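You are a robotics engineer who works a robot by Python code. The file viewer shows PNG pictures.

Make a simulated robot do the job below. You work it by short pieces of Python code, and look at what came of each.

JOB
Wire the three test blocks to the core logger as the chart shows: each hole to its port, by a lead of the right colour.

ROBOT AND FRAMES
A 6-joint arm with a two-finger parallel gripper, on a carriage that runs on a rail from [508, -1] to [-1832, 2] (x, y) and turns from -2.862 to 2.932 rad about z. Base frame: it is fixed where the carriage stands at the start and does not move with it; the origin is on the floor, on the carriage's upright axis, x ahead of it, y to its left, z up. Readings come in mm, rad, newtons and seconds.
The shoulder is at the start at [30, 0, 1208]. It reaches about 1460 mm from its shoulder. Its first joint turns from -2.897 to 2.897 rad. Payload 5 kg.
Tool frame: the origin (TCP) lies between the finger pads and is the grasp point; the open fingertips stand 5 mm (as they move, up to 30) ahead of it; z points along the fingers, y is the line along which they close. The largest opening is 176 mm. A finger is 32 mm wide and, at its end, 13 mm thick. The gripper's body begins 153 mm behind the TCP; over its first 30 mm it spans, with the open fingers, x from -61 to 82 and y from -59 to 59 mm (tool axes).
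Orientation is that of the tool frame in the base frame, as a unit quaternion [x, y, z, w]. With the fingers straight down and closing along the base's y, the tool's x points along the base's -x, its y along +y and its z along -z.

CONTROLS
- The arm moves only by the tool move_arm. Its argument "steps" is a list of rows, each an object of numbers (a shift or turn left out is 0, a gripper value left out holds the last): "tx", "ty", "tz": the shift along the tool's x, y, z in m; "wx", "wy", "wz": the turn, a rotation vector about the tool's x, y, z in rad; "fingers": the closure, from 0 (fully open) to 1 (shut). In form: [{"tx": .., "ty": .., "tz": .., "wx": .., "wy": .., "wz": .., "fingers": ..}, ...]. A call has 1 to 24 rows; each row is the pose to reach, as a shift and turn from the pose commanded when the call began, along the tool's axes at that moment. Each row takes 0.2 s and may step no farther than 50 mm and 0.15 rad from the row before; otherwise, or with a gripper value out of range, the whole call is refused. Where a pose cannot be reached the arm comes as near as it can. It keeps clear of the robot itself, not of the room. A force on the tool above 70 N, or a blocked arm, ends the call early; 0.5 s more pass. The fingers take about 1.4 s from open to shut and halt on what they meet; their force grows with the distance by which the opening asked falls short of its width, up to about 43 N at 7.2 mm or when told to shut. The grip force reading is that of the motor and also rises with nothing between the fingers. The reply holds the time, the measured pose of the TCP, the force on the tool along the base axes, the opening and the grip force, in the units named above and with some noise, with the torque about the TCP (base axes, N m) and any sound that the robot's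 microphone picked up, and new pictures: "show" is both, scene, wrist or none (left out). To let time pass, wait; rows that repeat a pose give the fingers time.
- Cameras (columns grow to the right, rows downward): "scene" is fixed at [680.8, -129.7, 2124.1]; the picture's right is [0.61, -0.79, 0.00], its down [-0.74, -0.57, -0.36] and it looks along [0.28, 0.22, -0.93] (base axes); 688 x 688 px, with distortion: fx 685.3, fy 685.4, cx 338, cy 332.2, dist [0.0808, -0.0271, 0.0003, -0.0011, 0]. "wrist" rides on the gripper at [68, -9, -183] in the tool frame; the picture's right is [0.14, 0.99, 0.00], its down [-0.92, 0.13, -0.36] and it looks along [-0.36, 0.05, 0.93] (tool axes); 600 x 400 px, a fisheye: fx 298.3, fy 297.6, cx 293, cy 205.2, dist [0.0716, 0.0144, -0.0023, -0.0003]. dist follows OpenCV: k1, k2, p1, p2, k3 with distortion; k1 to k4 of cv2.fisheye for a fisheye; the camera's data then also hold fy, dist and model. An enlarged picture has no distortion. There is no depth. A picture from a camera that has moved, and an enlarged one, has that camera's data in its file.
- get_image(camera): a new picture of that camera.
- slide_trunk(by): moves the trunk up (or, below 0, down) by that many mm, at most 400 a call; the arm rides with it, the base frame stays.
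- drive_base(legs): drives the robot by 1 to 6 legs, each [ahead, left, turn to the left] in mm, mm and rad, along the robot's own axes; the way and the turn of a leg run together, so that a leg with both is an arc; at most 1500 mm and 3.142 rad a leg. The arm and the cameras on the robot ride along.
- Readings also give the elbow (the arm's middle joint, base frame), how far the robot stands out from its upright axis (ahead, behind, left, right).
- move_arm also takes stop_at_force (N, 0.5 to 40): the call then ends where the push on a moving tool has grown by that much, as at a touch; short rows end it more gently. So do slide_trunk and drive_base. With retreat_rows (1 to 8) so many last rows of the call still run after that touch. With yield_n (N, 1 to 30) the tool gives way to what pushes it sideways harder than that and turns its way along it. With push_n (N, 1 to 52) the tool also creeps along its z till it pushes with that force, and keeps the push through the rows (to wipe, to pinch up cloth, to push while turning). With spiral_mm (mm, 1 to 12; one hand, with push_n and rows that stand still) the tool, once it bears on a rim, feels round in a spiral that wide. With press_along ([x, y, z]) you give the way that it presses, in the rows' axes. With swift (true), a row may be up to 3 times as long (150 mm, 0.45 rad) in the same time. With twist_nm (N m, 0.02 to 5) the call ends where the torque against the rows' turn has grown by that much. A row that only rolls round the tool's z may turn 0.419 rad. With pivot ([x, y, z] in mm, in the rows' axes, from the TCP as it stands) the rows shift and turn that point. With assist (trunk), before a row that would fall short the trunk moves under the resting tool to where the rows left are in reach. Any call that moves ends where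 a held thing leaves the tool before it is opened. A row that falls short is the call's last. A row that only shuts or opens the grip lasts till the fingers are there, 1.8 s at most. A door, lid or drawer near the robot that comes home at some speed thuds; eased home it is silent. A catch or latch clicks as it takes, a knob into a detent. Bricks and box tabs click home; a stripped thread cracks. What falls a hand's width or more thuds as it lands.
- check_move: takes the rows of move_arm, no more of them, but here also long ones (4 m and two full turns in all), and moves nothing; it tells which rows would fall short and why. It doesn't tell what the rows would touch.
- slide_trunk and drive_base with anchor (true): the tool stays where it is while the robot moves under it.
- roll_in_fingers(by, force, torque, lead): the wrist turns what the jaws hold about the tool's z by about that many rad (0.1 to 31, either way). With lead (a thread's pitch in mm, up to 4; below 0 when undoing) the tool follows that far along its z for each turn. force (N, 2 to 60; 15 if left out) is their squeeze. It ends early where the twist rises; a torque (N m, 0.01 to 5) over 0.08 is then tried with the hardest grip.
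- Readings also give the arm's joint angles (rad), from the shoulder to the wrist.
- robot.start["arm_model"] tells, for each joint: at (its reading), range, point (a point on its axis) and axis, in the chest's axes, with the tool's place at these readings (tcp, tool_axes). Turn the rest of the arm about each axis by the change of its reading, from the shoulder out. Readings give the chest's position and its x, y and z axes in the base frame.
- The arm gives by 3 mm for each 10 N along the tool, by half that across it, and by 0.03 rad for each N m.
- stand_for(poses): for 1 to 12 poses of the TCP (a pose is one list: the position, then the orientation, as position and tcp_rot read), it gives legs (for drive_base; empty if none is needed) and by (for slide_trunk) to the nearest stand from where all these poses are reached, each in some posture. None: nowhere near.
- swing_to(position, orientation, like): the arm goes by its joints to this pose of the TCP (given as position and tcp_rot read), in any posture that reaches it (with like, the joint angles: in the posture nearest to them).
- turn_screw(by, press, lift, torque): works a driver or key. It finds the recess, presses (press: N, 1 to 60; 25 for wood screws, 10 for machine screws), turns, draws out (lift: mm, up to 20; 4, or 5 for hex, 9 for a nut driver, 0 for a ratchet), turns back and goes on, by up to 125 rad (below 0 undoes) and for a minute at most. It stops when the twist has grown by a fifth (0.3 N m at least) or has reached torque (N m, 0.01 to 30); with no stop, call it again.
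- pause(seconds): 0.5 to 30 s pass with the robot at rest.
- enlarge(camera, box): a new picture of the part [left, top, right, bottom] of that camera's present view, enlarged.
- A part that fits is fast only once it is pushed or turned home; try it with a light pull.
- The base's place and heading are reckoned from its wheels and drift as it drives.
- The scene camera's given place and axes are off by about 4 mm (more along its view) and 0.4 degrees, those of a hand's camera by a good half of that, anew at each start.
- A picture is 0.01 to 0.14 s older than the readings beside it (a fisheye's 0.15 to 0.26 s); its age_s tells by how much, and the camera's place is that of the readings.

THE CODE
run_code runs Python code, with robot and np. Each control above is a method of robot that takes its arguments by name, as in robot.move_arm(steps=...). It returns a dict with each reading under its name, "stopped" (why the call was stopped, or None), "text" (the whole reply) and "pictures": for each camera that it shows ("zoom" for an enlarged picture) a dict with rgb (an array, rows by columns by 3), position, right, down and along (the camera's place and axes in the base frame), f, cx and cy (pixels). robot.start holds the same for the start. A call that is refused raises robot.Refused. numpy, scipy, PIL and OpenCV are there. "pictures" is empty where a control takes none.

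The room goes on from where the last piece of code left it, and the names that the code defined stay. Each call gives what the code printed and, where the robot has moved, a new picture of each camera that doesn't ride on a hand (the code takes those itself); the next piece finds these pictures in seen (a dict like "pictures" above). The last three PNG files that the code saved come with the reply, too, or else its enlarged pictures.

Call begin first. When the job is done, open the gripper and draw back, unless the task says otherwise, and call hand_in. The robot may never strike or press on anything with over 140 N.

Request:
begin()

```text
The code runs in /workdir/runs/start0.
time_s: 0.0
position: [628.9, -389.5, 1294.2]
tcp_rot: [-0.001, 1.0, -0.001, 0.0]
contact_force: [-0.5, 0.6, 0.0]
ft_torque: [0.0, -0.01, -0.01]
gripper_width: 176.2
grip_force: 0.1
joint angles: [0.576, 0.365, 0.0, 1.674, 0.0, 1.103, -0.576]
elbow: [258.0, -150.2, 1799.9]
trunk travel left (down, up): [-175.0, 175.0]
robot x, y, heading: [-3.5, -0.5, -0.006]
stands out: [738.0, 2063.0, 348.0, 509.0]
chest position: [-0.2, 0.2, 1208.0]
chest axes: [[1.0, 0.0, 0.0], [0.0, 1.0, 0.0], [0.0, 0.0, 1.0]]
at 0 s; pictures: scene
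```

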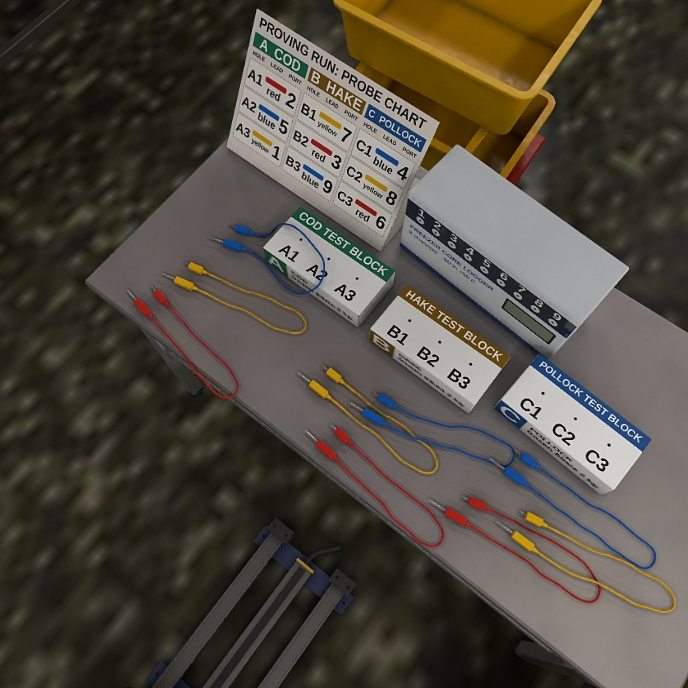

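```python
from PIL import Image
import cv2, json
print({k:v for k,v in robot.start.items() if k not in('pictures','text')})
def save(p,name): Image.fromarray(p['rgb']).save(name)
for i,b in enumerate([[215,0,455,260],[390,130,640,380],[100,180,340,420]]):
    r=robot.enlarge(camera='scene',box=b)
    p=r['pictures']['zoom']; save(p,f'z{i}.png'); print({k:v for k,v in p.items() if k!='rgb'},p['rgb'].shape)
```

```text
{'stopped': None, 'time_s': 0.0, 'position': [628.9, -389.5, 1294.2], 'tcp_rot': [-0.001, 1.0, -0.001, 0.0], 'contact_force': [-0.5, 0.6, 0.0], 'ft_torque': [0.0, -0.01, -0.01], 'gripper_width': 176.2, 'grip_force': 0.1, 'joint angles': [0.576, 0.365, 0.0, 1.674, 0.0, 1.103, -0.576], 'elbow': [258.0, -150.2, 1799.9], 'trunk travel left (down, up)': [-175.0, 175.0], 'robot x, y, heading': [-3.5, -0.5, -0.006], 'stands out': [738.0, 2063.0, 348.0, 509.0], 'chest position': [-0.2, 0.2, 1208.0], 'chest axes': [[1.0, 0.0, 0.0], [0.0, 1.0, 0.0], [0.0, 0.0, 1.0]], 'arm_model': {'at': [0.57561, 0.36442, 0.0, 1.67342, 0.0, 1.10375, -0.57561], 'range': [[-2.86234, 2.86234], [-1.46608, 2.05949], [0.0, 0.0], [0.03491, 2.56563], [-2.86234, 2.86234], [-2.00713, 2.00713], [-3.00197, 3.00197]], 'point': [[30.0, 0.0, -178.0], [30.0, 0.0, 0.0], [88.3, -37.8, 182.1], [259.5, -148.9, 590.9], [389.3, -233.1, 563.3], [628.8, -388.6, 419.3], [628.8, -388.6, 349.3]], 'axis': [[0.0, 0.0, -1.0], [0.5443, 0.8389, 0.0], [0.0, 0.0, 0.0], [0.5443, 0.8389, 0.0], [0.749, -0.4861, -0.4502], [0.5443, 0.8389, 0.0], [0.0, 0.0, -1.0]], 'slides': [False, False, False, False, False, False, False], 'tcp': [628.8, -388.6, 86.3], 'tool_axes': [[-1.0, 0.0, 0.0], [0.0, 1.0, 0.0], [0.0, 0.0, -1.0]]}}
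{'position': array([ 680.8, -129.7, 2124.1]), 'right': array([ 0.6105, -0.792 ,  0.    ]), 'down': array([-0.7394, -0.5699, -0.3583]), 'along': array([ 0.2838,  0.2188, -0.9336]), 'f': 1850.2, 'cx': 351.8, 'cy': 882.1, 'age_s': 0.033} (688, 688, 3)
{'position': array([ 680.8, -129.7, 2124.1]), 'right': array([ 0.6105, -0.792 ,  0.    ]), 'down': array([-0.7394, -0.5699, -0.3583]), 'along': array([ 0.2838,  0.2188, -0.9336]), 'f': 1896.8, 'cx': -140.2, 'cy': 555.7, 'age_s': 0.033} (688, 688, 3)
{'position': array([ 680.8, -129.7, 2124.1]), 'right': array([ 0.6105, -0.792 ,  0.    ]), 'down': array([-0.7394, -0.5699, -0.3583]), 'along': array([ 0.2838,  0.2188, -0.9336]), 'f': 1970.4, 'cx': 679.6, 'cy': 435.9, 'age_s': 0.033} (688, 688, 3)
at 0 s; pictures: z0.png, z1.png, z2.png
```

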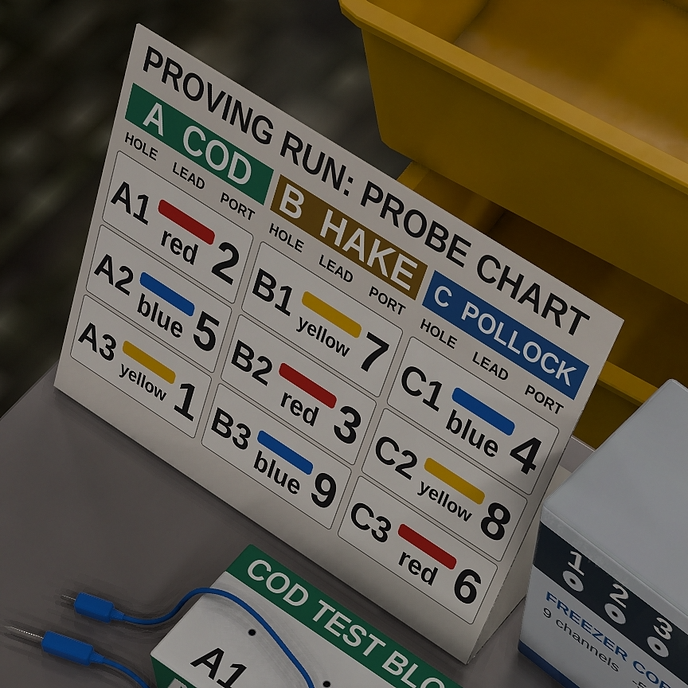

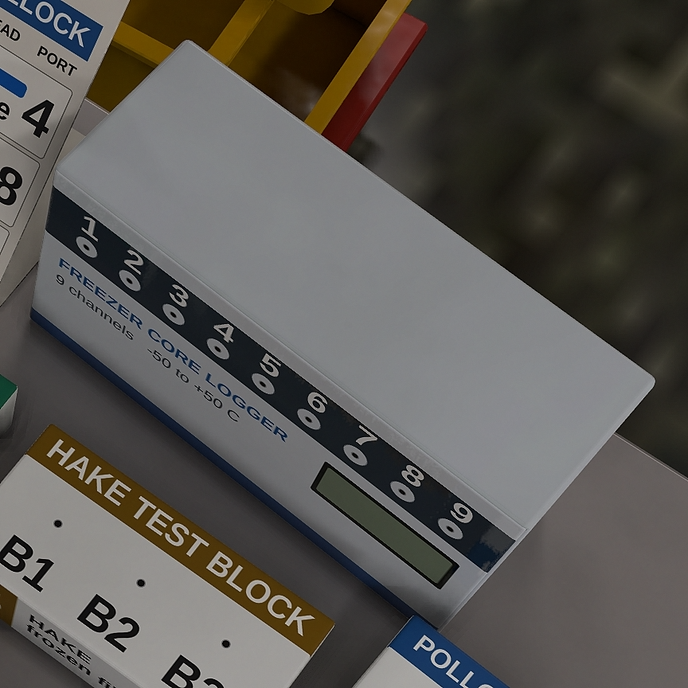

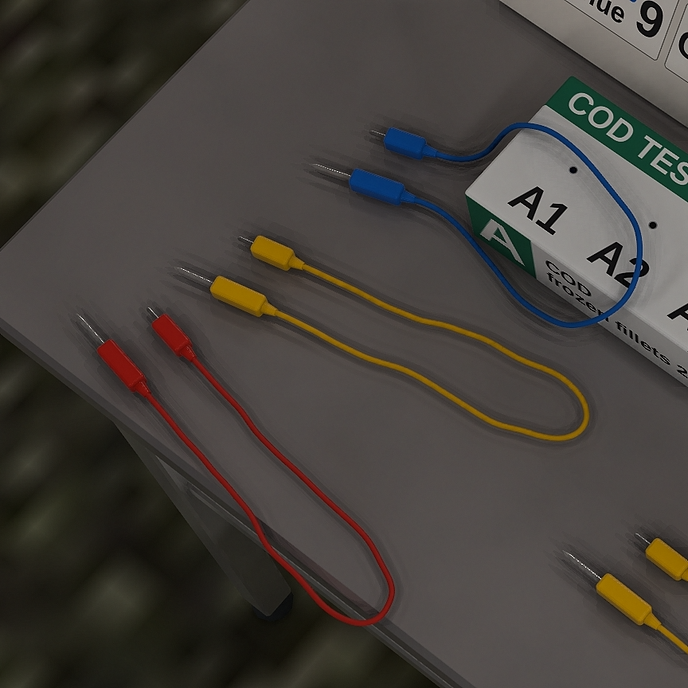

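```python
for i,b in enumerate([[280,330,520,570],[420,410,688,678]]):
    r=robot.enlarge(camera='scene',box=b)
    p=r['pictures']['zoom']; save(p,f'z{i}.png')
r=robot.get_image(camera='wrist'); p=r['pictures']['wrist']; save(p,'w.png'); print({k:v for k,v in p.items() if k!='rgb'})
print({k:v for k,v in robot.start['pictures']['scene'].items() if k!='rgb'})
```

```text
{'position': array([ 559.7, -397.3, 1476.9]), 'right': array([-0.1372,  0.9905,  0.0015]), 'down': array([0.9232, 0.1274, 0.3626]), 'along': array([ 0.3589,  0.0511, -0.9319]), 'f': 298.3, 'cx': 293.0, 'cy': 205.2, 'fy': 297.6, 'dist': array([ 0.0716,  0.0144, -0.0023, -0.0003]), 'model': 'fisheye', 'age_s': 0.235}
{'position': array([ 680.8, -129.7, 2124.1]), 'right': array([ 0.6105, -0.792 ,  0.    ]), 'down': array([-0.7394, -0.5699, -0.3583]), 'along': array([ 0.2838,  0.2188, -0.9336]), 'f': 685.3, 'cx': 338.0, 'cy': 332.2, 'fy': 685.4, 'dist': array([ 0.0808, -0.0271,  0.0003, -0.0011,  0.    ]), 'model': 'radial', 'age_s': 0.033}
at 0 s; pictures: z0.png, z1.png, w.png
```

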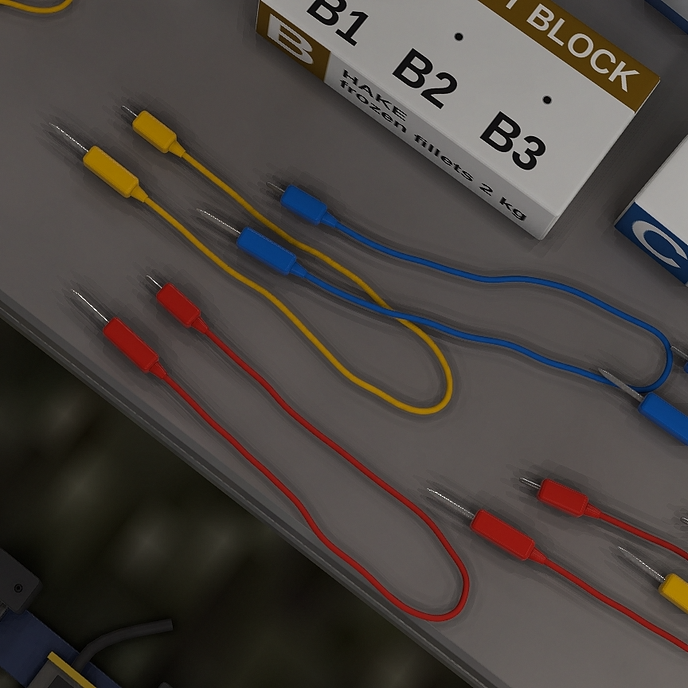

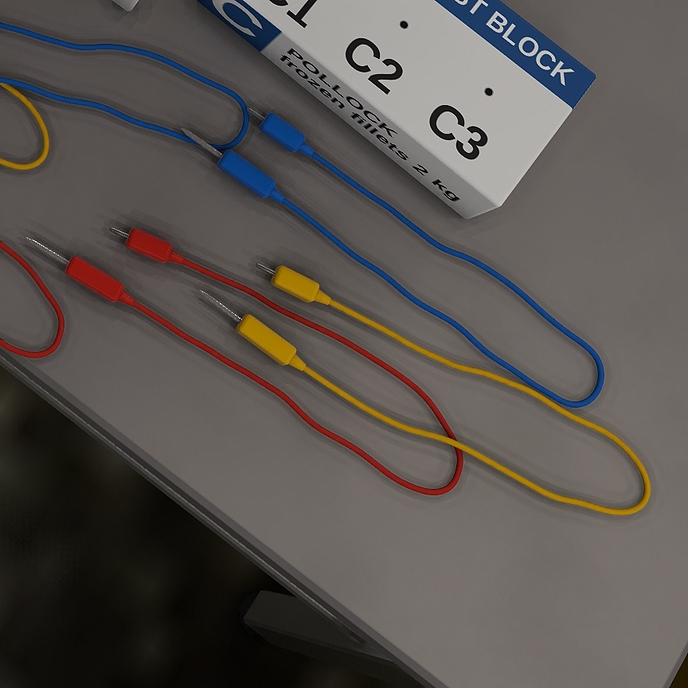

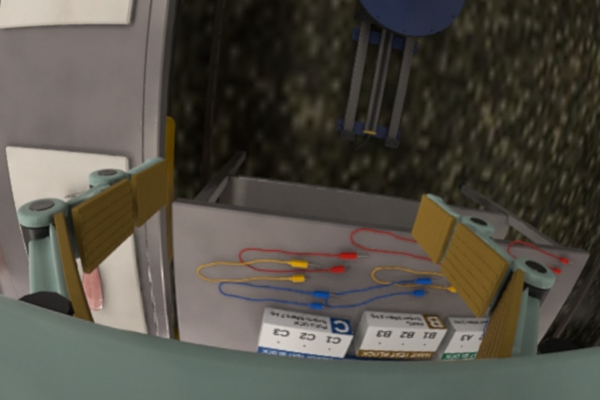

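```python
import time
lib = r'''
import numpy as np, cv2, time
from PIL import Image
from scipy.spatial.transform import Rotation as Rot, Slerp
np.set_printoptions(precision=2,suppress=True,linewidth=160)
def unit(v):
    v=np.array(v,float); return v/np.linalg.norm(v)
def save(p,name):
    Image.fromarray(p['rgb'] if isinstance(p,dict) else p).save(name)
def camR(p):
    M=np.array([p['right'],p['down'],p['along']],float).T
    U,S,Vt=np.linalg.svd(M); return U@Vt
def Kmat(p):
    return np.array([[p['f'],0,p['cx']],[0,p.get('fy',p['f']),p['cy']],[0,0,1.]])
def rayc(p,uv):
    uv=np.array(uv,float).reshape(-1,1,2); K=Kmat(p); m=p.get('model')
    if m=='fisheye': n=cv2.fisheye.undistortPoints(uv,K,np.array(p['dist'],float))
    elif m=='radial': n=cv2.undistortPoints(uv,K,np.array(p['dist'],float))
    else: n=cv2.undistortPoints(uv,K,None)
    n=n.reshape(-1,2); d=np.c_[n,np.ones(len(n))]
    return d/np.linalg.norm(d,axis=1)[:,None]
def ray(p,uv):
    d=rayc(p,uv)@camR(p).T
    return np.array(p['position'],float), (d[0] if np.ndim(uv)==1 else d)
def proj(p,X):
    X=np.array(X,float); one=X.ndim==1
    c=(X.reshape(-1,3)-p['position'])@camR(p); K=Kmat(p); m=p.get('model')
    if m=='fisheye':
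        r=np.hypot(c[:,0],c[:,1])+1e-12; th=np.arctan2(r,c[:,2]); k=p['dist']
        td=th*(1+k[0]*th**2+k[1]*th**4+k[2]*th**6+k[3]*th**8)
        uv=np.c_[K[0,0]*td*c[:,0]/r+K[0,2],K[1,1]*td*c[:,1]/r+K[1,2]]
    elif m=='radial':
        uv=cv2.projectPoints(c,np.zeros(3),np.zeros(3),K,np.array(p['dist'],float))[0].reshape(-1,2)
    else: uv=np.c_[K[0,0]*c[:,0]/c[:,2]+K[0,2],K[1,1]*c[:,1]/c[:,2]+K[1,2]]
    return uv[0] if one else uv
def onz(p,uv,z):
    o,d=ray(p,uv)
    if d.ndim==1: return o+d*(z-o[2])/d[2]
    return o+d*((z-o[2])/d[:,2])[:,None]
def onplane(p,uv,p0,n):
    o,d=ray(p,uv); n=np.array(n,float)
    if d.ndim==1: return o+d*((p0-o)@n)/(d@n)
    return o+d*(((p0-o)@n)/(d@n))[:,None]
def tri(obs):
    A=np.zeros((3,3));b=np.zeros(3);rs=[]
    for p,uv in obs:
        o,d=ray(p,uv); M=np.eye(3)-np.outer(d,d); A+=M;b+=M@o; rs.append((o,M))
    X=np.linalg.solve(A,b)
    return X,np.array([np.linalg.norm(M@(X-o)) for o,M in rs])
'''
open('lib.py','w').write(lib); exec(lib)
S0=robot.start['pictures']['scene']; W0=p
for n,a,b in [('red plug C',(478,504),(336,269)),('yel plug C',(535,520),(297,279)),('yel probe',(522,541),(297,264)),('C3 hole',(609,444),(277,343)),('B2 hole',(440,340),(399,344))]:
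    print(n,tri([(S0,a),(W0,b)]))
```

```text
red plug C (array([ 958.97, -232.96,  848.38]), array([1.36, 1.36]))
yel plug C (array([ 996.69, -326.71,  855.24]), array([1.18, 1.18]))
yel probe (array([ 955.12, -330.53,  847.86]), array([1.17, 1.17]))
C3 hole (array([1174.67, -353.63,  910.84]), array([0.75, 0.75]))
B2 hole (array([1159.81,   -7.53,  900.56]), array([1.71, 1.71]))
at 0 s; pictures: none, as the robot has not moved
```

```python
lib2=r'''
def topview(p,z,xr,yr,s=1.0,grid=100):
    # picture: up = +x, left = +y
    xs=np.arange(xr[1],xr[0],-1/s); ys=np.arange(yr[1],yr[0],-1/s)
    Y,X=np.meshgrid(ys,xs); P=np.stack([X,Y,np.full_like(X,z)],-1).reshape(-1,3)
    uv=proj(p,P).reshape(X.shape+(2,)).astype(np.float32)
    im=cv2.remap(p['rgb'],uv[...,0],uv[...,1],cv2.INTER_CUBIC)
    if grid:
        ov=im.copy()
        for x in np.arange(np.ceil(xr[0]/grid)*grid,xr[1],grid):
            r=int(round((xr[1]-x)*s)); cv2.line(ov,(0,r),(im.shape[1],r),(0,255,0),1); cv2.putText(im,str(int(x)),(2,r-2),0,0.4,(255,255,255),1); cv2.putText(ov,str(int(x)),(2,r-2),0,0.4,(255,255,255),1)
        for y in np.arange(np.ceil(yr[0]/grid)*grid,yr[1],grid):
            c=int(round((yr[1]-y)*s)); cv2.line(ov,(c,0),(c,im.shape[0]),(0,255,0),1); cv2.putText(im,str(int(y)),(c+2,12),0,0.4,(255,255,255),1); cv2.putText(ov,str(int(y)),(c+2,12),0,0.4,(255,255,255),1)
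        im=cv2.addWeighted(im,0.75,ov,0.25,0)
    return im
'''
open('lib.py','a').write(lib2); exec(lib2)
save(topview(S0,848,(750,1650),(-750,750),0.9),'top.png')
```

```text
at 0 s; pictures: top.png
```

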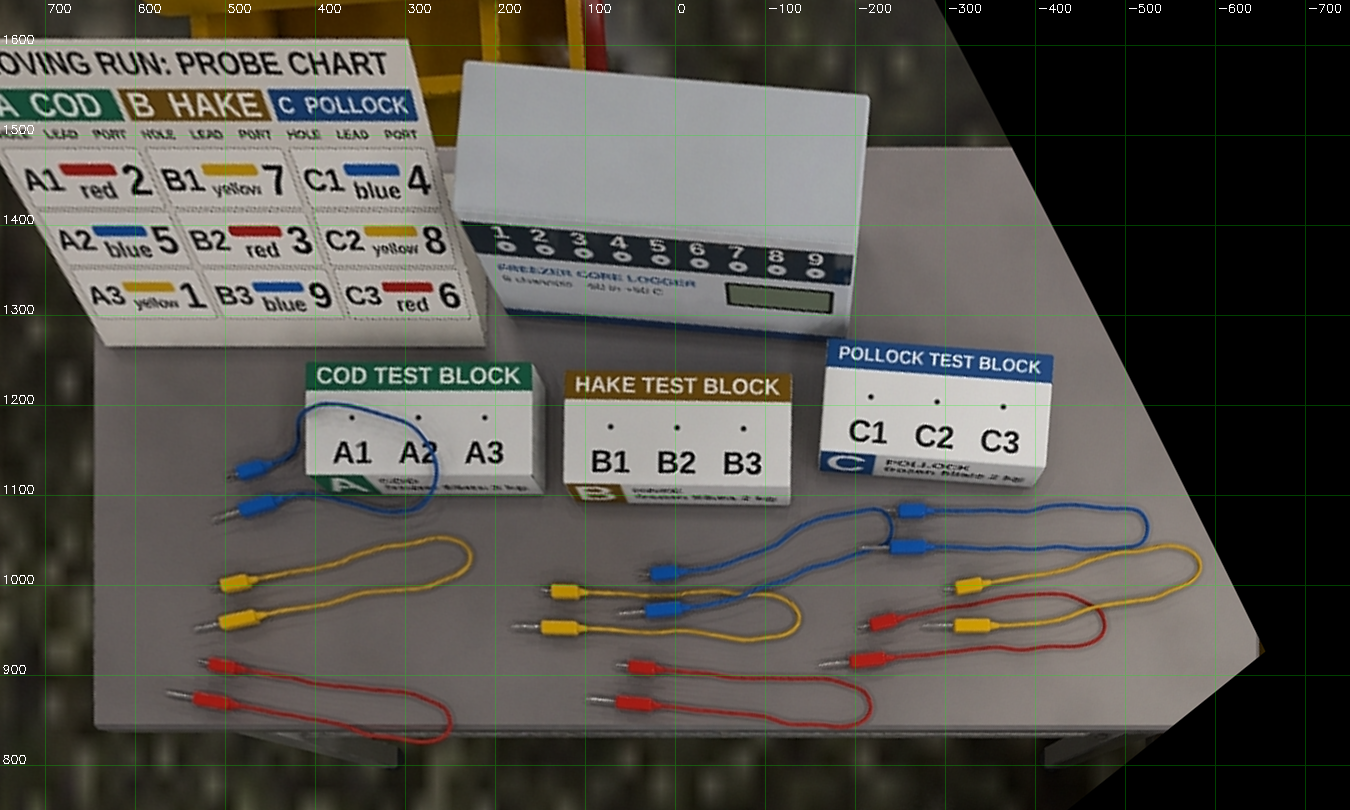

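```python
lib3=r'''
AM=robot.start['arm_model']
JI=[0,1,3,4,5,6]
def fk(q,chest):
    R=np.eye(3);t=np.zeros(3)
    pts=[]
    for i in JI:
        a=unit(AM['axis'][i]);p=np.array(AM['point'][i])
        pts.append(R@p+t+chest)
        Ri=Rot.from_rotvec(a*(q[i]-AM['at'][i])).as_matrix()
        t=t+R@(p-Ri@p);R=R@Ri
    return R@np.array(AM['tcp'])+t+chest, R@np.array(AM['tool_axes']).T, pts
def ik(P,R,q0,chest,it=60):
    q=np.array(q0,float)
    for k in range(it):
        p,r,_=fk(q,chest)
        e=np.r_[(P-p)/300,Rot.from_matrix(R@r.T).as_rotvec()]
        if np.linalg.norm(e)<1e-5: break
        J=np.zeros((6,6))
        for j,i in enumerate(JI):
            qq=q.copy();qq[i]+=1e-5;p2,r2,_=fk(qq,chest)
            J[:,j]=np.r_[(p2-p)/300,Rot.from_matrix(r2@r.T).as_rotvec()]/1e-5
        dq=np.linalg.solve(J.T@J+1e-5*np.eye(6),J.T@e)
        m=np.abs(dq).max()
        if m>0.3: dq*=0.3/m
        q[JI]+=dq
    return q,np.linalg.norm(e)
def Rzx(z,x):
    z=unit(z);x=np.array(x,float);x=unit(x-z*(x@z));return np.array([x,np.cross(z,x),z]).T
def hv(az): return np.array([np.cos(np.radians(az)),np.sin(np.radians(az)),0.])
UP=np.array([0,0,1.])
def Rlean(az,lean,side):
    # tool z leans by lean deg toward azimuth az; side=+1: tool x (camera) toward az, -1: away
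    h=hv(az);l=np.radians(lean)
    z=h*np.sin(l)-UP*np.cos(l); x=side*(h*np.cos(l)+UP*np.sin(l))
    return Rzx(z,x)
def simpath(poses,q0,chest,n=12):
    q=np.array(q0,float);out=[]
    for (P0,R0),(P1,R1) in zip(poses[:-1],poses[1:]):
        rv=Rot.from_matrix(R0.T@R1).as_rotvec()
        for s in np.linspace(0,1,n+1)[1:]:
            q,e=ik(np.array(P0)*(1-s)+np.array(P1)*s,R0@Rot.from_rotvec(rv*s).as_matrix(),q,chest)
            out.append(np.r_[q,e])
    return np.array(out)
'''
open('lib.py','a').write(lib3); exec(lib3)
q0=np.array(AM['at'])
for chest in [np.array([200,0,1080.]),np.array([280,0,1080.])]:
  print(chest)
  home=(np.array([1000,0,1100.]),Rlean(0,0,-1))
  qh,e=ik(*home,[0,.5,0,1.5,0,1,0],chest); print(qh,e)
  for nm,P,R in [('probe pick A',[870,495,870],Rlean(85,45,1)),('probe pick Ablue',[1085,445,870],Rlean(105,45,1)),('probe pick B',[870,25,870],Rlean(85,45,1)),('probe pick C',[950,-350,870],Rlean(90,45,1)),
     ('ins A1',[1145,360,975],Rlean(-45,45,-1)),('ins B2',[1145,10,975],Rlean(-45,45,-1)),('ins C3',[1160,-340,975],Rlean(-45,45,-1)),('ins C3',[1160,-340,975],Rlean(-80,45,-1)),
     ('plug pick',[910,505,875],Rlean(85,20,-1)),('plug pick',[1130,470,875],Rlean(105,20,-1)),('plug pick',[910,30,875],Rlean(85,20,-1)),('plug pick',[1000,-330,875],Rlean(100,20,-1)),
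     ('port1',[1270,165,1030],Rlean(-5,20,-1)),('port9',[1250,-140,1030],Rlean(-5,20,-1))]:
    o=simpath([home,(np.array(P,float),R)],qh,chest); print(nm,o[-1],'minJ5',np.abs(o[:,5]).min().round(2))
```

```text
[ 200.    0. 1080.]
[-0.    0.48  0.    1.62 -0.    1.04  0.  ] 1.453832486465941e-09
probe pick A [-0.4   0.73  0.    2.06  1.68  0.68  0.5   0.  ] minJ5 0.68
probe pick Ablue [-0.23  0.99  0.    1.34  0.93  1.08  0.97  0.  ] minJ5 1.08
probe pick B [0.33 0.72 0.   2.1  1.06 0.9  0.4  0.  ] minJ5 0.9
probe pick C [0.68 0.98 0.   1.38 0.59 1.39 0.59 0.  ] minJ5 1.07
ins A1 [-0.61  0.86  0.    1.39 -0.97  1.    2.    0.  ] minJ5 0.7
ins B2 [-0.23  0.68  0.    1.8  -1.34  0.67  2.14  0.  ] minJ5 0.52
ins C3 [ 0.22  0.7   0.    1.76 -1.63  0.39  2.05  0.  ] minJ5 0.34
ins C3 [ 0.12  0.83  0.    1.45 -1.04  0.9   1.97  0.  ] minJ5 0.71
plug pick [-0.53  0.72  0.    1.79  0.61  0.51 -1.47  0.  ] minJ5 0.51
plug pick [-0.37  1.    0.    1.11  0.41  1.03 -1.68  0.  ] minJ5 0.86
plug pick [ 0.12  0.62  0.    2.03  0.65  0.6  -2.17  0.  ] minJ5 0.6
plug pick [ 0.51  0.87  0.    1.43  0.3   1.09 -2.43  0.  ] minJ5 0.87
port1 [-0.19  0.8   0.    1.21 -0.13  0.8   0.35  0.  ] minJ5 0.8
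port9 [ 0.14  0.76  0.    1.3   0.03  0.74 -0.07  0.  ] minJ5 0.74
[ 280.    0. 1080.]
[-0.    0.38  0.    1.81 -0.    0.96  0.  ] 7.917991510594525e-09
probe pick A [-0.45  0.69  0.    2.22  1.87  0.69  0.31  0.  ] minJ5 0.67
probe pick Ablue [-0.25  0.9   0.    1.57  1.01  0.99  0.84  0.  ] minJ5 0.99
probe pick B [0.37 0.68 0.   2.27 1.12 0.86 0.25 0.  ] minJ5 0.86
probe pick C [0.74 0.91 0.   1.56 0.57 1.31 0.5  0.  ] minJ5 0.98
ins A1 [-0.67  0.78  0.    1.58 -1.01  0.98  2.13  0.  ] minJ5 0.63
ins B2 [-0.26  0.61  0.    1.99 -1.46  0.66  2.32  0.  ] minJ5 0.47
ins C3 [ 0.25  0.62  0.    1.95 -1.92  0.39  2.34  0.  ] minJ5 0.28
ins C3 [ 0.13  0.74  0.    1.68 -1.14  0.84  2.12  0.  ] minJ5 0.63
plug pick [-0.59  0.65  0.    1.96  0.73  0.41 -1.56  0.  ] minJ5 0.41
plug pick [-0.4   0.89  0.    1.38  0.46  0.88 -1.73  0.  ] minJ5 0.75
plug pick [ 0.14  0.55  0.    2.21  0.75  0.52 -2.31  0.  ] minJ5 0.52
plug pick [ 0.56  0.78  0.    1.63  0.31  0.99 -2.51  0.  ] minJ5 0.78
port1 [-0.2   0.68  0.    1.46 -0.16  0.68  0.4   0.  ] minJ5 0.68
port9 [ 0.16  0.64  0.    1.54  0.04  0.62 -0.1   0.  ] minJ5 0.62
at 0 s; pictures: none, as the robot has not moved
```

```python
lib4=r'''
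class St: pass
if 'G' not in globals():
    G=St(); G.P=None; G.R=None; G.last=None; G.f=0.0
def upd(r,resync=False):
    G.last=r; G.Pm=np.array(r['position'],float); G.Rm=Rot.from_quat(r['tcp_rot']).as_matrix()
    if resync or r.get('stopped') or G.P is None: G.P=G.Pm.copy(); G.R=G.Rm.copy()
    return r
def brief(r=None,tag=''):
    r=r or G.last
    snd=[l for l in r['text'].split('\n') if any(w in l.lower() for w in('sound','click','thud','short','heard'))]
    print(tag,'t',r['time_s'],'P',r['position'],'F',r['contact_force'],'w',r['gripper_width'],'g',r['grip_force'],'stop',r['stopped'],*snd)
def mkrows(P0,R0,poses,f=None):
    rows=[]
    for P,R in poses:
        t=R0.T@(P-P0)/1000; w=Rot.from_matrix(R0.T@R).as_rotvec()
        d=dict(tx=t[0],ty=t[1],tz=t[2],wx=w[0],wy=w[1],wz=w[2])
        d={k:float(v) for k,v in d.items()}
        if f is not None: d['fingers']=float(f)
        rows.append(d)
    return rows
def interp(P0,R0,P1,R1,step,astep,piv=None):
    rv=Rot.from_matrix(R0.T@R1).as_rotvec()
    piv=np.zeros(3) if piv is None else np.array(piv,float)
    n=int(max(1,np.ceil(np.linalg.norm(P1-P0)/step),np.ceil(np.linalg.norm(rv)/astep)))
    A=P0+R0@piv;B=P1+R1@piv;out=[]
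    for s in np.linspace(0,1,n+1)[1:]:
        R=R0@Rot.from_rotvec(rv*s).as_matrix(); out.append((A*(1-s)+B*s-R@piv,R))
    return out
def runposes(poses,f=None,**kw):
    r=None
    while poses:
        ch=[]
        for P,R in poses[:24]:
            if np.linalg.norm(Rot.from_matrix(G.R.T@R).as_rotvec())>2.6: break
            ch.append((P,R))
        poses=poses[len(ch):]
        r=robot.move_arm(steps=mkrows(G.P,G.R,ch,f),**kw)
        G.P,G.R=ch[-1][0].copy(),ch[-1][1].copy()
        if f is not None: G.f=f
        upd(r)
        if r['stopped']: print('STOPPED:',r['stopped']); break
    return r
def goto(P=None,R=None,f=None,step=30,astep=0.1,piv=None,hold=0,**kw):
    P=G.P.copy() if P is None else np.array(P,float); R=G.R.copy() if R is None else R
    ps=interp(G.P,G.R,P,R,step,astep,piv); ps+= [ps[-1]]*hold
    return runposes(ps,f,**kw)
def path(way,f=None,step=30,astep=0.1,**kw):
    ps=[];P0,R0=G.P,G.R
    for P,R in way:
        P=np.array(P,float); R=R0 if R is None else R
        ps+=interp(P0,R0,P,R,step,astep);P0,R0=P,R
    return runposes(ps,f,**kw)
def rel(d,**kw): return goto(G.P+np.array(d,float),**kw)
def grip(f,n=1):
    return runposes([(G.P.copy(),G.R.copy())]*n,f)
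def err():
    return G.Pm-G.P, np.degrees(Rot.from_matrix(G.Rm@G.R.T).as_rotvec())
def wrist():
    return robot.get_image(camera='wrist')['pictures']['wrist']
def scene():
    return robot.get_image(camera='scene')['pictures']['scene']
def zoom(cam,box):
    return robot.enlarge(camera=cam,box=[int(round(b)) for b in box])['pictures']['zoom']
def check(way):
    q=np.array(G.last['joint angles']);ch=np.array(G.last['chest position'])
    w=[(G.P,G.R)]
    for P,R in way: w.append((np.array(P,float),w[-1][1] if R is None else R))
    o=simpath(w,q,ch,n=10)
    rg=np.array(AM['range']);mar=np.minimum(o[:,:7]-rg[:,0],rg[:,1]-o[:,:7])[:,JI].min(0)
    ok=mar.min()>0.08 and o[:,7].max()<1e-3 and np.abs(o[:,5]).min()>0.2
    if not ok: print('CHECK FAIL margins',mar,'err',o[:,7].max(),'minJ5',np.abs(o[:,5]).min(),'end',o[-1])
    return ok
'''
open('lib.py','a').write(lib4); exec(lib4)
r=robot.drive_base(legs=[[200,0,0]]); upd(r,True); print(r['text'])
r=goto([950,0,1294],Rlean(0,0,-1)); print(r['text']); print(err())
r=robot.slide_trunk(by=-125); upd(r,True); print(r['text'])
W=wrist(); save(W,'w.png')
```

```text
time_s: 1.8
position: [827.2, -387.4, 1294.0]
tcp_rot: [-0.002, 1.0, -0.001, 0.0]
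contact_force: [-0.2, 0.2, -0.3]
ft_torque: [-0.01, 0.0, -0.04]
gripper_width: 176.2
grip_force: 0.0
joint angles: [0.576, 0.365, 0.0, 1.674, 0.0, 1.105, -0.576]
elbow: [459.7, -148.3, 1798.8]
trunk travel left (down, up): [-175.0, 175.0]
robot x, y, heading: [198.6, -3.4, 0.004]
stands out: [697.0, 2261.0, 348.0, 509.0]
chest position: [198.0, -0.7, 1208.1]
chest axes: [[1.0, 0.0013, -0.0001], [-0.0013, 1.0, 0.0], [0.0001, 0.0, 1.0]]
time_s: 5.2
position: [953.6, 1.6, 1295.1]
tcp_rot: [0.0, 1.0, -0.001, -0.001]
contact_force: [-0.1, 0.1, 0.0]
ft_torque: [-0.03, 0.0, 0.0]
gripper_width: 176.2
grip_force: 0.0
joint angles: [-0.002, 0.379, 0.0, 1.649, -0.003, 1.117, 0.003]
elbow: [511.6, 0.2, 1793.6]
joints allow a turn about the tool's z of: [2.967, -2.967]
trunk travel left (down, up): [-175.0, 175.0]
robot x, y, heading: [198.1, -0.9, 0.001]
stands out: [815.0, 2262.0, 348.0, 247.0]
chest position: [199.2, 0.2, 1208.2]
chest axes: [[1.0, 0.0012, 0.0], [-0.0012, 1.0, 0.0], [0.0, 0.0, 1.0]]
(array([3.6, 1.6, 1.1]), array([-0.11,  0.11,  0.  ]))
time_s: 7.3
position: [952.6, 1.3, 1169.9]
tcp_rot: [-0.001, 1.0, 0.0, 0.0]
contact_force: [-0.1, 0.3, -0.6]
ft_torque: [0.02, 0.0, -0.01]
gripper_width: 176.2
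grip_force: 0.1
joint angles: [0.0, 0.379, 0.0, 1.651, 0.0, 1.114, 0.0]
elbow: [508.3, -1.9, 1670.2]
trunk travel left (down, up): [-50.0, 300.0]
robot x, y, heading: [198.1, -1.0, 0.001]
stands out: [815.0, 2262.0, 348.0, 247.0]
chest position: [199.3, 0.5, 1083.5]
chest axes: [[1.0, 0.0013, -0.0001], [-0.0013, 1.0, 0.0], [0.0001, 0.0, 1.0]]
at 7 s; pictures: scene, w.png
```

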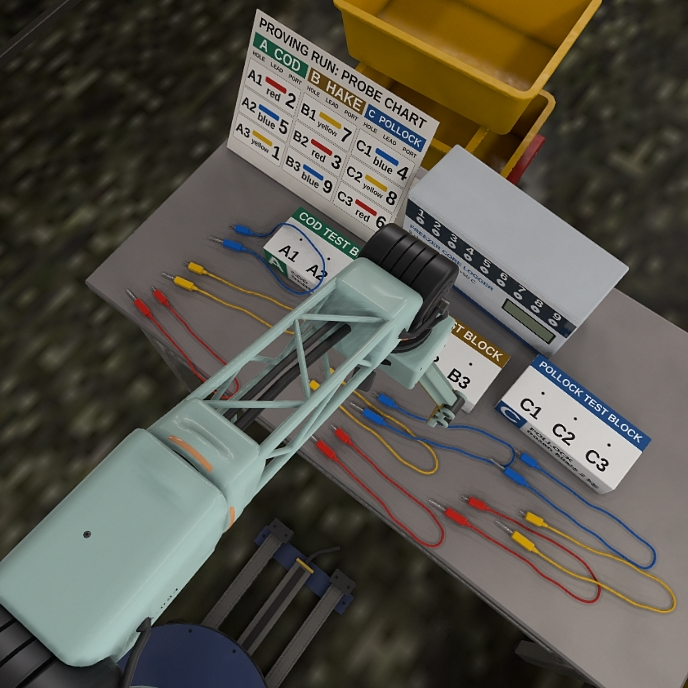

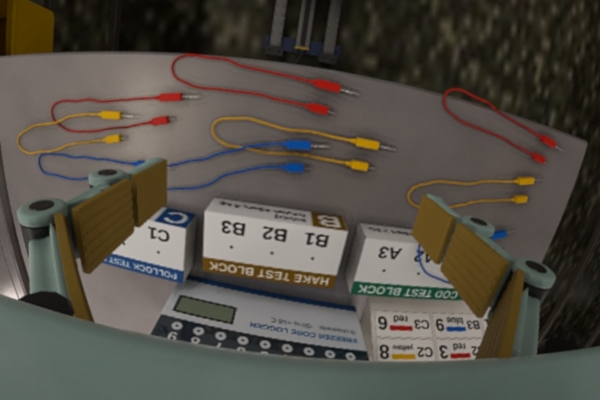

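```python
for i in range(4):
    r=robot.pause(seconds=0.5); W=wrist(); print(r['position'],r['tcp_rot'],r['chest position'],r['contact_force'],W['position'],np.array(W['along']).tolist())
upd(r,True)
r=goto([1020,0,1150],Rlean(0,20,-1)); brief(); print(err())
r=robot.pause(seconds=1); upd(r); print(err())
for f in [0.7,0.8,0.85,0.9,1.0,0.85]:
    r=grip(f,2); brief(tag=f)
W=wrist(); save(W,'w.png')
Z=zoom('wrist',[180,120,420,300]); save(Z,'z.png'); print({k:v for k,v in Z.items() if k!='rgb'},Z['rgb'].shape)
```

```text
[952.6, 1.3, 1169.6] [-0.001, 1.0, 0.0, 0.0] [199.2, 0.4, 1083.4] [0.4, -1.0, 0.5] [ 886.4   -8.6 1354.2] [0.3583, 0.0518, -0.9322]
[952.6, 1.3, 1169.6] [-0.001, 1.0, 0.0, 0.0] [199.2, 0.4, 1083.3] [-0.4, -0.5, 0.3] [ 886.4   -8.6 1354.1] [0.3583, 0.0518, -0.9321]
[952.6, 1.3, 1169.5] [-0.001, 1.0, 0.0, 0.0] [199.2, 0.4, 1083.3] [-0.2, 0.0, -0.5] [ 886.4   -8.6 1354.1] [0.3583, 0.0518, -0.9321]
[952.6, 1.3, 1169.5] [-0.001, 1.0, 0.0, 0.0] [199.2, 0.4, 1083.3] [0.4, -0.3, 0.0] [ 886.4   -8.6 1354. ] [0.3583, 0.0518, -0.9321]
 t 10.7 P [1021.7, -0.6, 1149.2] F [0.4, 0.2, -0.3] w 176.2 g 0.0 stop None
(array([ 1.7, -0.6, -0.8]), array([-0.05,  0.08, -0.36]))
(array([ 1.7, -0.5, -0.5]), array([-0.19, -0.04, -0.27]))
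0.7 t 13.3 P [1021.7, -0.6, 1149.4] F [-0.1, -1.6, 0.3] w 52.3 g 0.2 stop None
0.8 t 14.3 P [1021.7, -0.6, 1149.4] F [0.0, -0.1, -0.5] w 35.4 g 0.1 stop None
0.85 t 15.1 P [1021.7, -0.6, 1149.4] F [-0.1, -0.1, 0.8] w 26.2 g 0.1 stop None
0.9 t 15.9 P [1021.7, -0.6, 1149.4] F [0.2, -0.1, -0.4] w 17.6 g 0.1 stop None
1.0 t 16.9 P [1021.7, -0.6, 1149.4] F [0.1, -0.3, -0.2] w 0.0 g 32.9 stop None
0.85 t 17.9 P [1021.7, -0.6, 1149.4] F [-0.8, -0.2, -0.2] w 25.9 g 0.1 stop None
{'position': array([ 893.5,   -8.9, 1298.2]), 'right': array([-0.12,  0.99, -0.05]), 'down': array([0.74, 0.13, 0.66]), 'along': array([ 0.66,  0.04, -0.75]), 'f': 694.1, 'cx': 280.8, 'cy': 287.1, 'age_s': 0.232} (600, 600, 3)
at 18 s; pictures: scene, w.png, z.png
```

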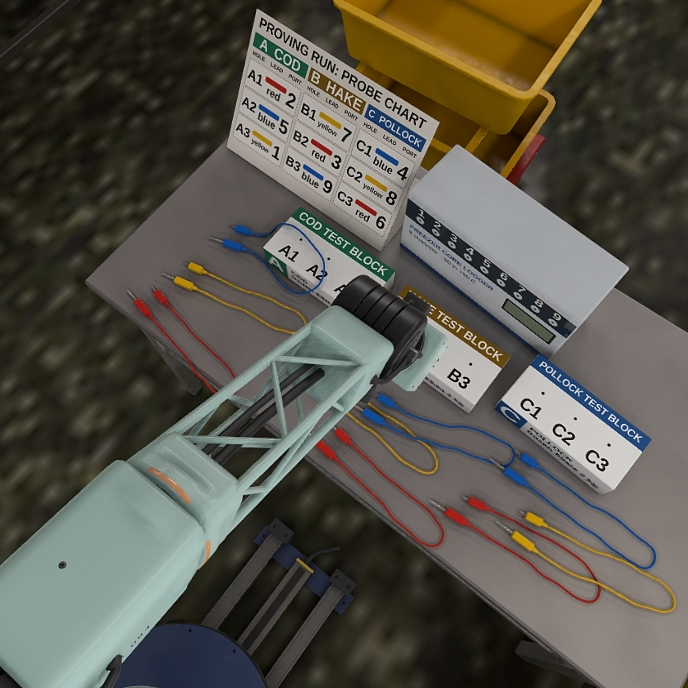

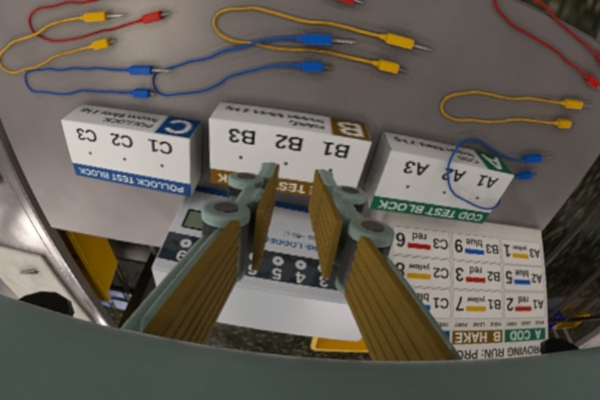

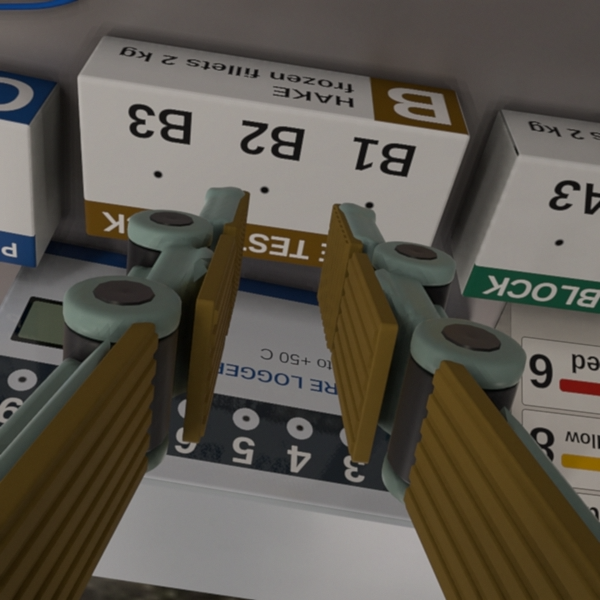

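```python
grip(0.0,1)
goto([1060,0,1150],Rlean(0,30,-1)); 
W1=wrist(); save(W1,'w.png')
t0=time.time(); Z1=zoom('wrist',[160,60,440,340]); print(time.time()-t0); save(Z1,'z.png')
hs={'A1':(301,239),'A2':(327,259),'A3':(354,278),'B1':(409,320),'B2':(440,341),'B3':(471,364),'C1':(543,393),'C2':(575,418),'C3':(609,444)}
PT={k:onz(S0,v,903) for k,v in hs.items()}
for k,v in PT.items(): print(k,v,proj(Z1,v))
```

```text
1.4649696350097656
A1 [1165.52  337.82  903.  ] [707.27 202.45]
A2 [1162.11  268.92  903.  ] [626.73 187.5 ]
A3 [1161.67  201.23  903.  ] [543.69 175.44]
B1 [1155.12   63.77  903.  ] [372.59 144.07]
B2 [1155.96   -7.69  903.  ] [279.31 131.99]
B3 [1153.44  -79.46  903.  ] [184.28 115.71]
C1 [1187.01 -214.21  903.  ] [ 12.8  129.89]
C2 [1181.91 -283.64  903.  ] [-80.57 111.55]
C3 [1177.51 -354.36  903.  ] [-178.43   93.19]
at 20 s; pictures: scene, w.png, z.png
```

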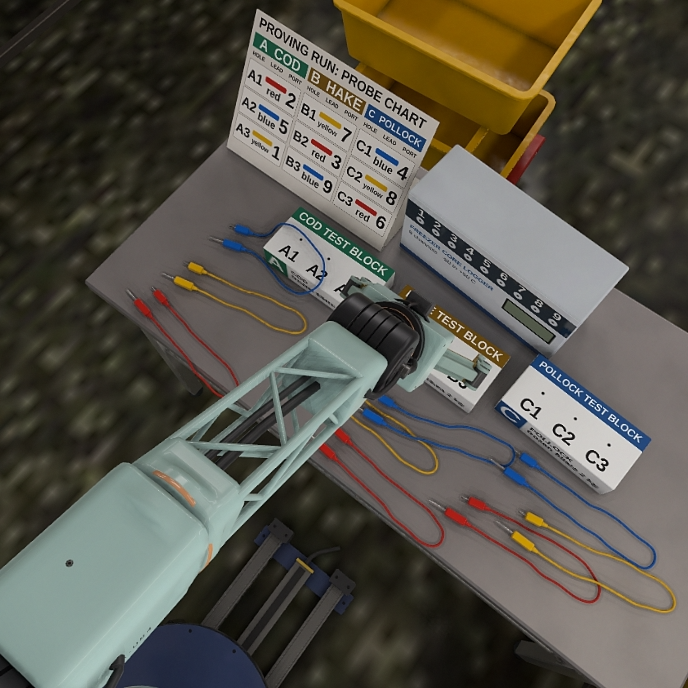

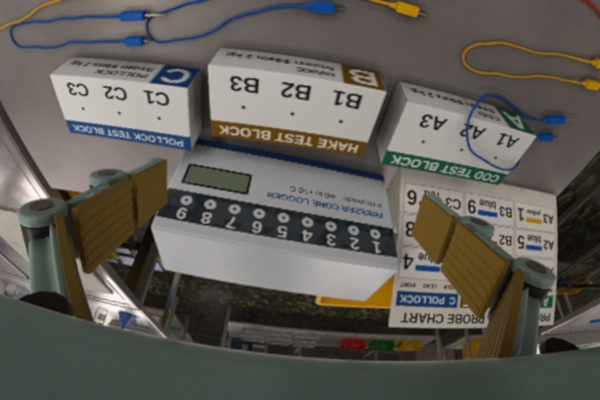

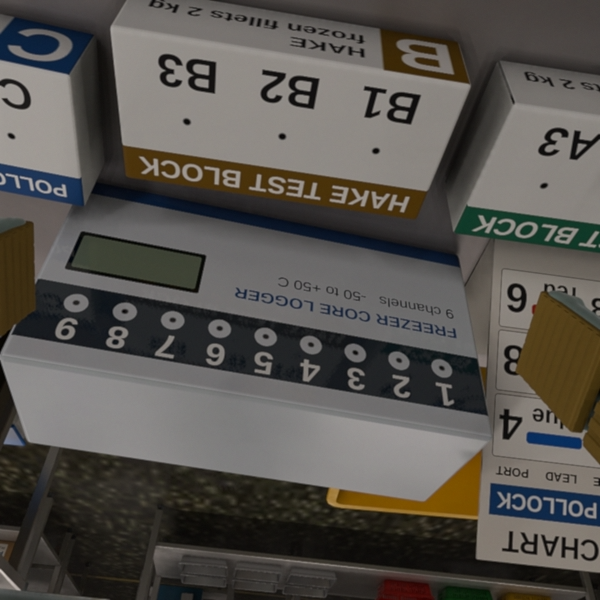

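```python
Sz=dict(position=S0['position'],right=S0['right'],down=S0['down'],along=S0['along'],f=1896.8,cx=-140.2,cy=555.7)
p1=tri([(Sz,(87,247)),(Z1,(441,368))]);p9=tri([(Sz,(450,528)),(Z1,(76,302))]);print(p1,p9)
for i in range(9): PT[str(i+1)]=p1[0]+(p9[0]-p1[0])*i/8
lib5=r'''
from scipy import ndimage as ndi
def finddot(p,X,rad_mm=2.5,search_mm=7,dbg=False):
    uv=proj(p,X); dist=(np.array(X)-p['position'])@np.array(p['along']); s=p['f']/dist
    H,Wd=p['rgb'].shape[:2]; R=int((search_mm+rad_mm*2)*s)+2
    u,v=int(round(uv[0])),int(round(uv[1]))
    if u<8 or v<8 or u>Wd-8 or v>H-8: return None
    x0,y0=max(0,u-R),max(0,v-R)
    g=p['rgb'][y0:v+R+1,x0:u+R+1].astype(float).mean(2)
    k=int(rad_mm*s*3.0)|1
    bg=cv2.morphologyEx(cv2.GaussianBlur(g,(0,0),0.7),cv2.MORPH_CLOSE,cv2.getStructuringElement(cv2.MORPH_ELLIPSE,(k,k)))
    d=(bg-g)/np.maximum(bg,30)
    lab,n=ndi.label((d>0.33)&(bg>60)); best=None
    for i in range(1,n+1):
        m=lab==i; a=m.sum()/s/s
        if a<3 or a>45: continue
        ys,xs=np.nonzero(m)
        if xs.min()==0 or ys.min()==0 or xs.max()==g.shape[1]-1 or ys.max()==g.shape[0]-1: continue
        ring=ndi.binary_dilation(m,iterations=max(2,int(1.2*s)))&~ndi.binary_dilation(m,iterations=max(1,int(0.6*s)))
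        if g[ring].min()<0.6*np.median(g[ring]): continue
        mm=ndi.binary_dilation(m,iterations=2); w=np.clip(d-0.1,0,0.4)*mm
        cy,cx=ndi.center_of_mass(w); c=np.array([cx+x0,cy+y0]); e=np.linalg.norm(c-uv)/s
        if e<search_mm and (best is None or e<best[0]): best=(e,c,a)
    if best is None: return None
    return best if dbg else best[1]
def zoomat(cam,base,X,size):
    uv=proj(base,X); H,Wd=base['rgb'].shape[:2]
    l=np.clip(uv[0]-size/2,0,Wd-size);t=np.clip(uv[1]-size/2,0,H-size)
    return zoom(cam,[l,t,l+size,t+size])
'''
open('lib.py','a').write(lib5); exec(lib5)
OBS=[]
def collect(groups,size=170):
    r=robot.pause(seconds=0.5); upd(r)
    W=wrist(); got=[]
    for g in groups:
        c=np.mean([PT[k] for k in g],0); uv=proj(W,c)
        if not(40<uv[0]<560 and 20<uv[1]<330): continue
        Z=zoomat('wrist',W,c,size)
        for k in PT:
            b=finddot(Z,PT[k],dbg=True)
            if b is not None:
                OBS.append((k,{a:b_ for a,b_ in Z.items() if a!='rgb'},b[1],G.Pm.copy(),G.Rm.copy())); got.append(f'{k}:{b[0]:.1f}')
    print(G.Pm,got)
    return Z
GA=['A1','A2','A3'];GB=['B1','B2','B3'];GC=['C1','C2','C3'];G1=['1','2','3','4'];G2=['6','7','8','9']
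Z=collect([GA,GB,GC,G1,G2]); save(Z,'z.png'); print({k:np.array(v).tolist() for k,v in Z.items() if k!='rgb'})
```

```text
(array([1288.7 ,  148.47, 1007.94]), array([2., 2.])) (array([1268.6 , -151.85,  999.88]), array([1.57, 1.57]))
[1061.3   -1.3 1149.6] ['A2:6.3', 'A3:4.5', 'B1:2.8', 'B2:1.8', 'B3:1.8', 'C1:2.5', 'C2:4.6', 'C3:6.2', '9:2.2', '1:4.7', '2:4.6', '3:4.5', '4:4.4', '5:4.3', '6:4.0', '5:4.3', '6:3.9', '7:3.5', '8:2.9', '9:2.3']
{'position': [911.0, -8.5, 1274.9], 'right': [-0.1137, 0.9914, -0.0651], 'down': [0.6183, 0.1219, 0.7765], 'along': [0.7777, 0.048, -0.6268], 'f': 952.4, 'cx': 554.9, 'cy': 300.7, 'age_s': 0.241}
at 21 s; pictures: scene, z.png
```

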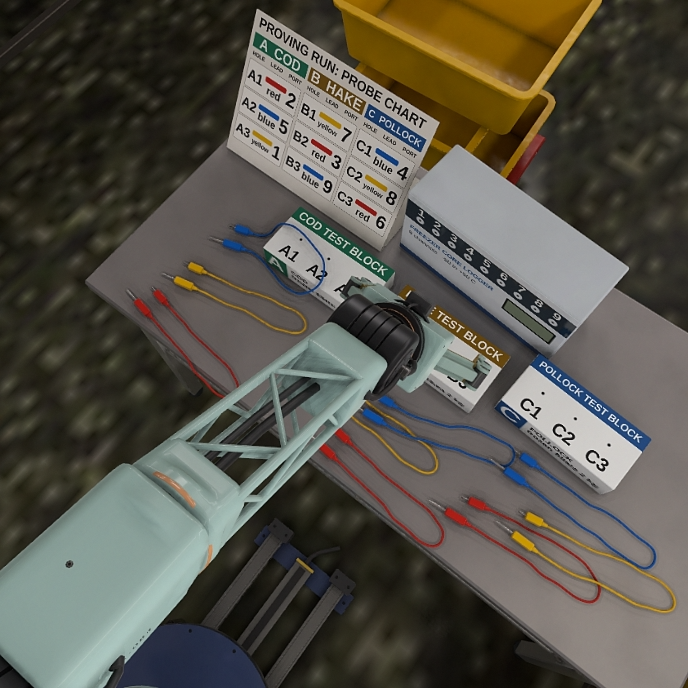

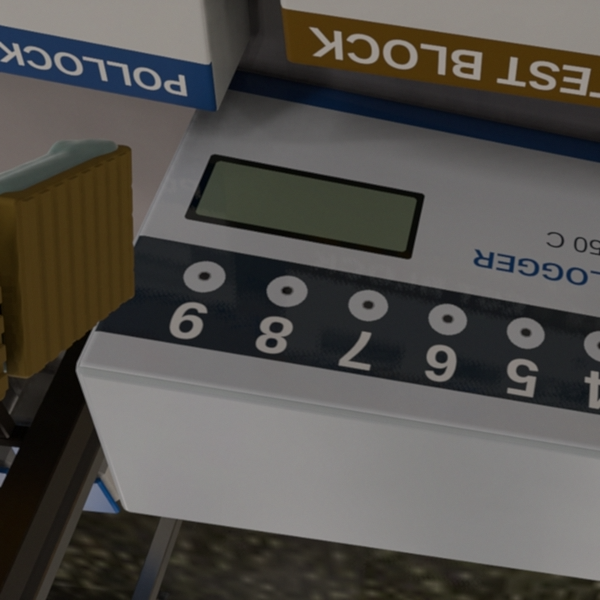

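```python
views=[([1150,80,1060],Rlean(0,25,-1),[GB,G1,G2,GA]),
       ([1150,-100,1060],Rlean(0,25,-1),[GB,G1,G2,GC]),
       ([1120,-280,1020],Rlean(0,0,-1),[GC,GB]),
       ([1100,-240,1020],Rlean(-60,35,-1),[GC]),
       ([1100,-100,1040],Rlean(60,25,-1),[GB,G1,GA]),
       ([1100,60,1040],Rlean(-50,35,-1),[GB,G2,GC]),
       ([1100,270,1020],Rlean(0,0,-1),[GA,GB,G1]),
       ([1080,330,1040],Rlean(-50,35,-1),[GA,G1,GB]),
       ([1100,200,1040],Rlean(70,20,-1),[GA]),
       ([1130,0,1020],Rlean(0,0,-1),[GB,G1,G2])]
for P,R,gs in views:
    if not check([(P,R)]): continue
    r=goto(P,R)
    if r['stopped']: break
    collect(gs); print('  err',err())
```

```text
[1151.3   77.2 1060.8] ['B1:2.5', 'B2:5.5', 'B3:5.8', '1:5.6', '2:5.6', '3:5.4', '4:5.2', '5:4.8', '5:4.9', '6:4.3', 'A2:5.6', 'A3:1.1']
  err (array([ 1.3, -2.8,  0.8]), array([ 0.07,  0.04, -0.34]))
[1151.5  -99.6 1059.4] ['B1:6.5', 'B2:6.6', 'B3:4.5', '3:5.6', '4:5.0', '5:4.9', '5:4.8', '6:4.5', '7:4.2', '8:4.0', '9:3.7', 'C1:2.8', 'C2:6.2']
  err (array([ 1.5,  0.4, -0.6]), array([ 0.07, -0.07, -0.34]))
[1120.8 -280.6 1018.7] ['C2:4.4', 'C3:4.3']
  err (array([ 0.8, -0.6, -1.3]), array([ 0.23,  0.11, -0.11]))
[1098.8 -240.1 1021.3] ['C1:3.1', 'C2:5.6', 'C3:6.8']
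  err (array([-1.2, -0.1,  1.3]), array([ 0.29, -0.15, -0.19]))
[1100.8 -101.6 1040.9] ['1:4.0', '2:4.6', '3:5.4', '4:6.2', '5:5.8', '6:5.5', '7:5.3', 'A3:6.5']
  err (array([ 0.8, -1.6,  0.9]), array([ 0.22,  0.07, -0.11]))
[1099.1   59.5 1041.5] ['B1:6.9', '5:4.2', '6:3.3', '7:2.5', '8:1.8', '9:1.6', '9:1.7']
  err (array([-0.9, -0.5,  1.5]), array([ 0.06, -0.14, -0.34]))
[1099.4  269.4 1022.5] ['A1:3.3', 'A2:2.9']
  err (array([-0.6, -0.6,  2.5]), array([ 0.11, -0.  , -0.46]))
[1081.9  329.9 1041.9] ['1:6.7', '3:6.9', '4:6.0', '5:4.9', '6:3.8', '7:2.7', '8:2.1', '9:2.3', '3:7.0', '4:5.9', '5:4.8', '6:3.6', '7:2.5', '8:1.9', '9:2.1']
  err (array([ 1.9, -0.1,  1.9]), array([ 0.19, -0.04, -0.18]))
[1100.5  199.4 1041.7] ['A2:4.0', 'A3:2.1']
  err (array([ 0.5, -0.6,  1.7]), array([ 0.1 , -0.  , -0.26]))
[1129.2   -2.7 1021.5] ['B1:4.3', 'B2:5.6', 'B3:4.2', '6:4.4', '7:4.1', '8:3.8', '9:3.5']
  err (array([-0.8, -2.7,  1.5]), array([ 0.11, -0.11, -0.23]))
at 57 s; pictures: scene, 094_zoom.png, 098_zoom.png, 099_zoom.png
```

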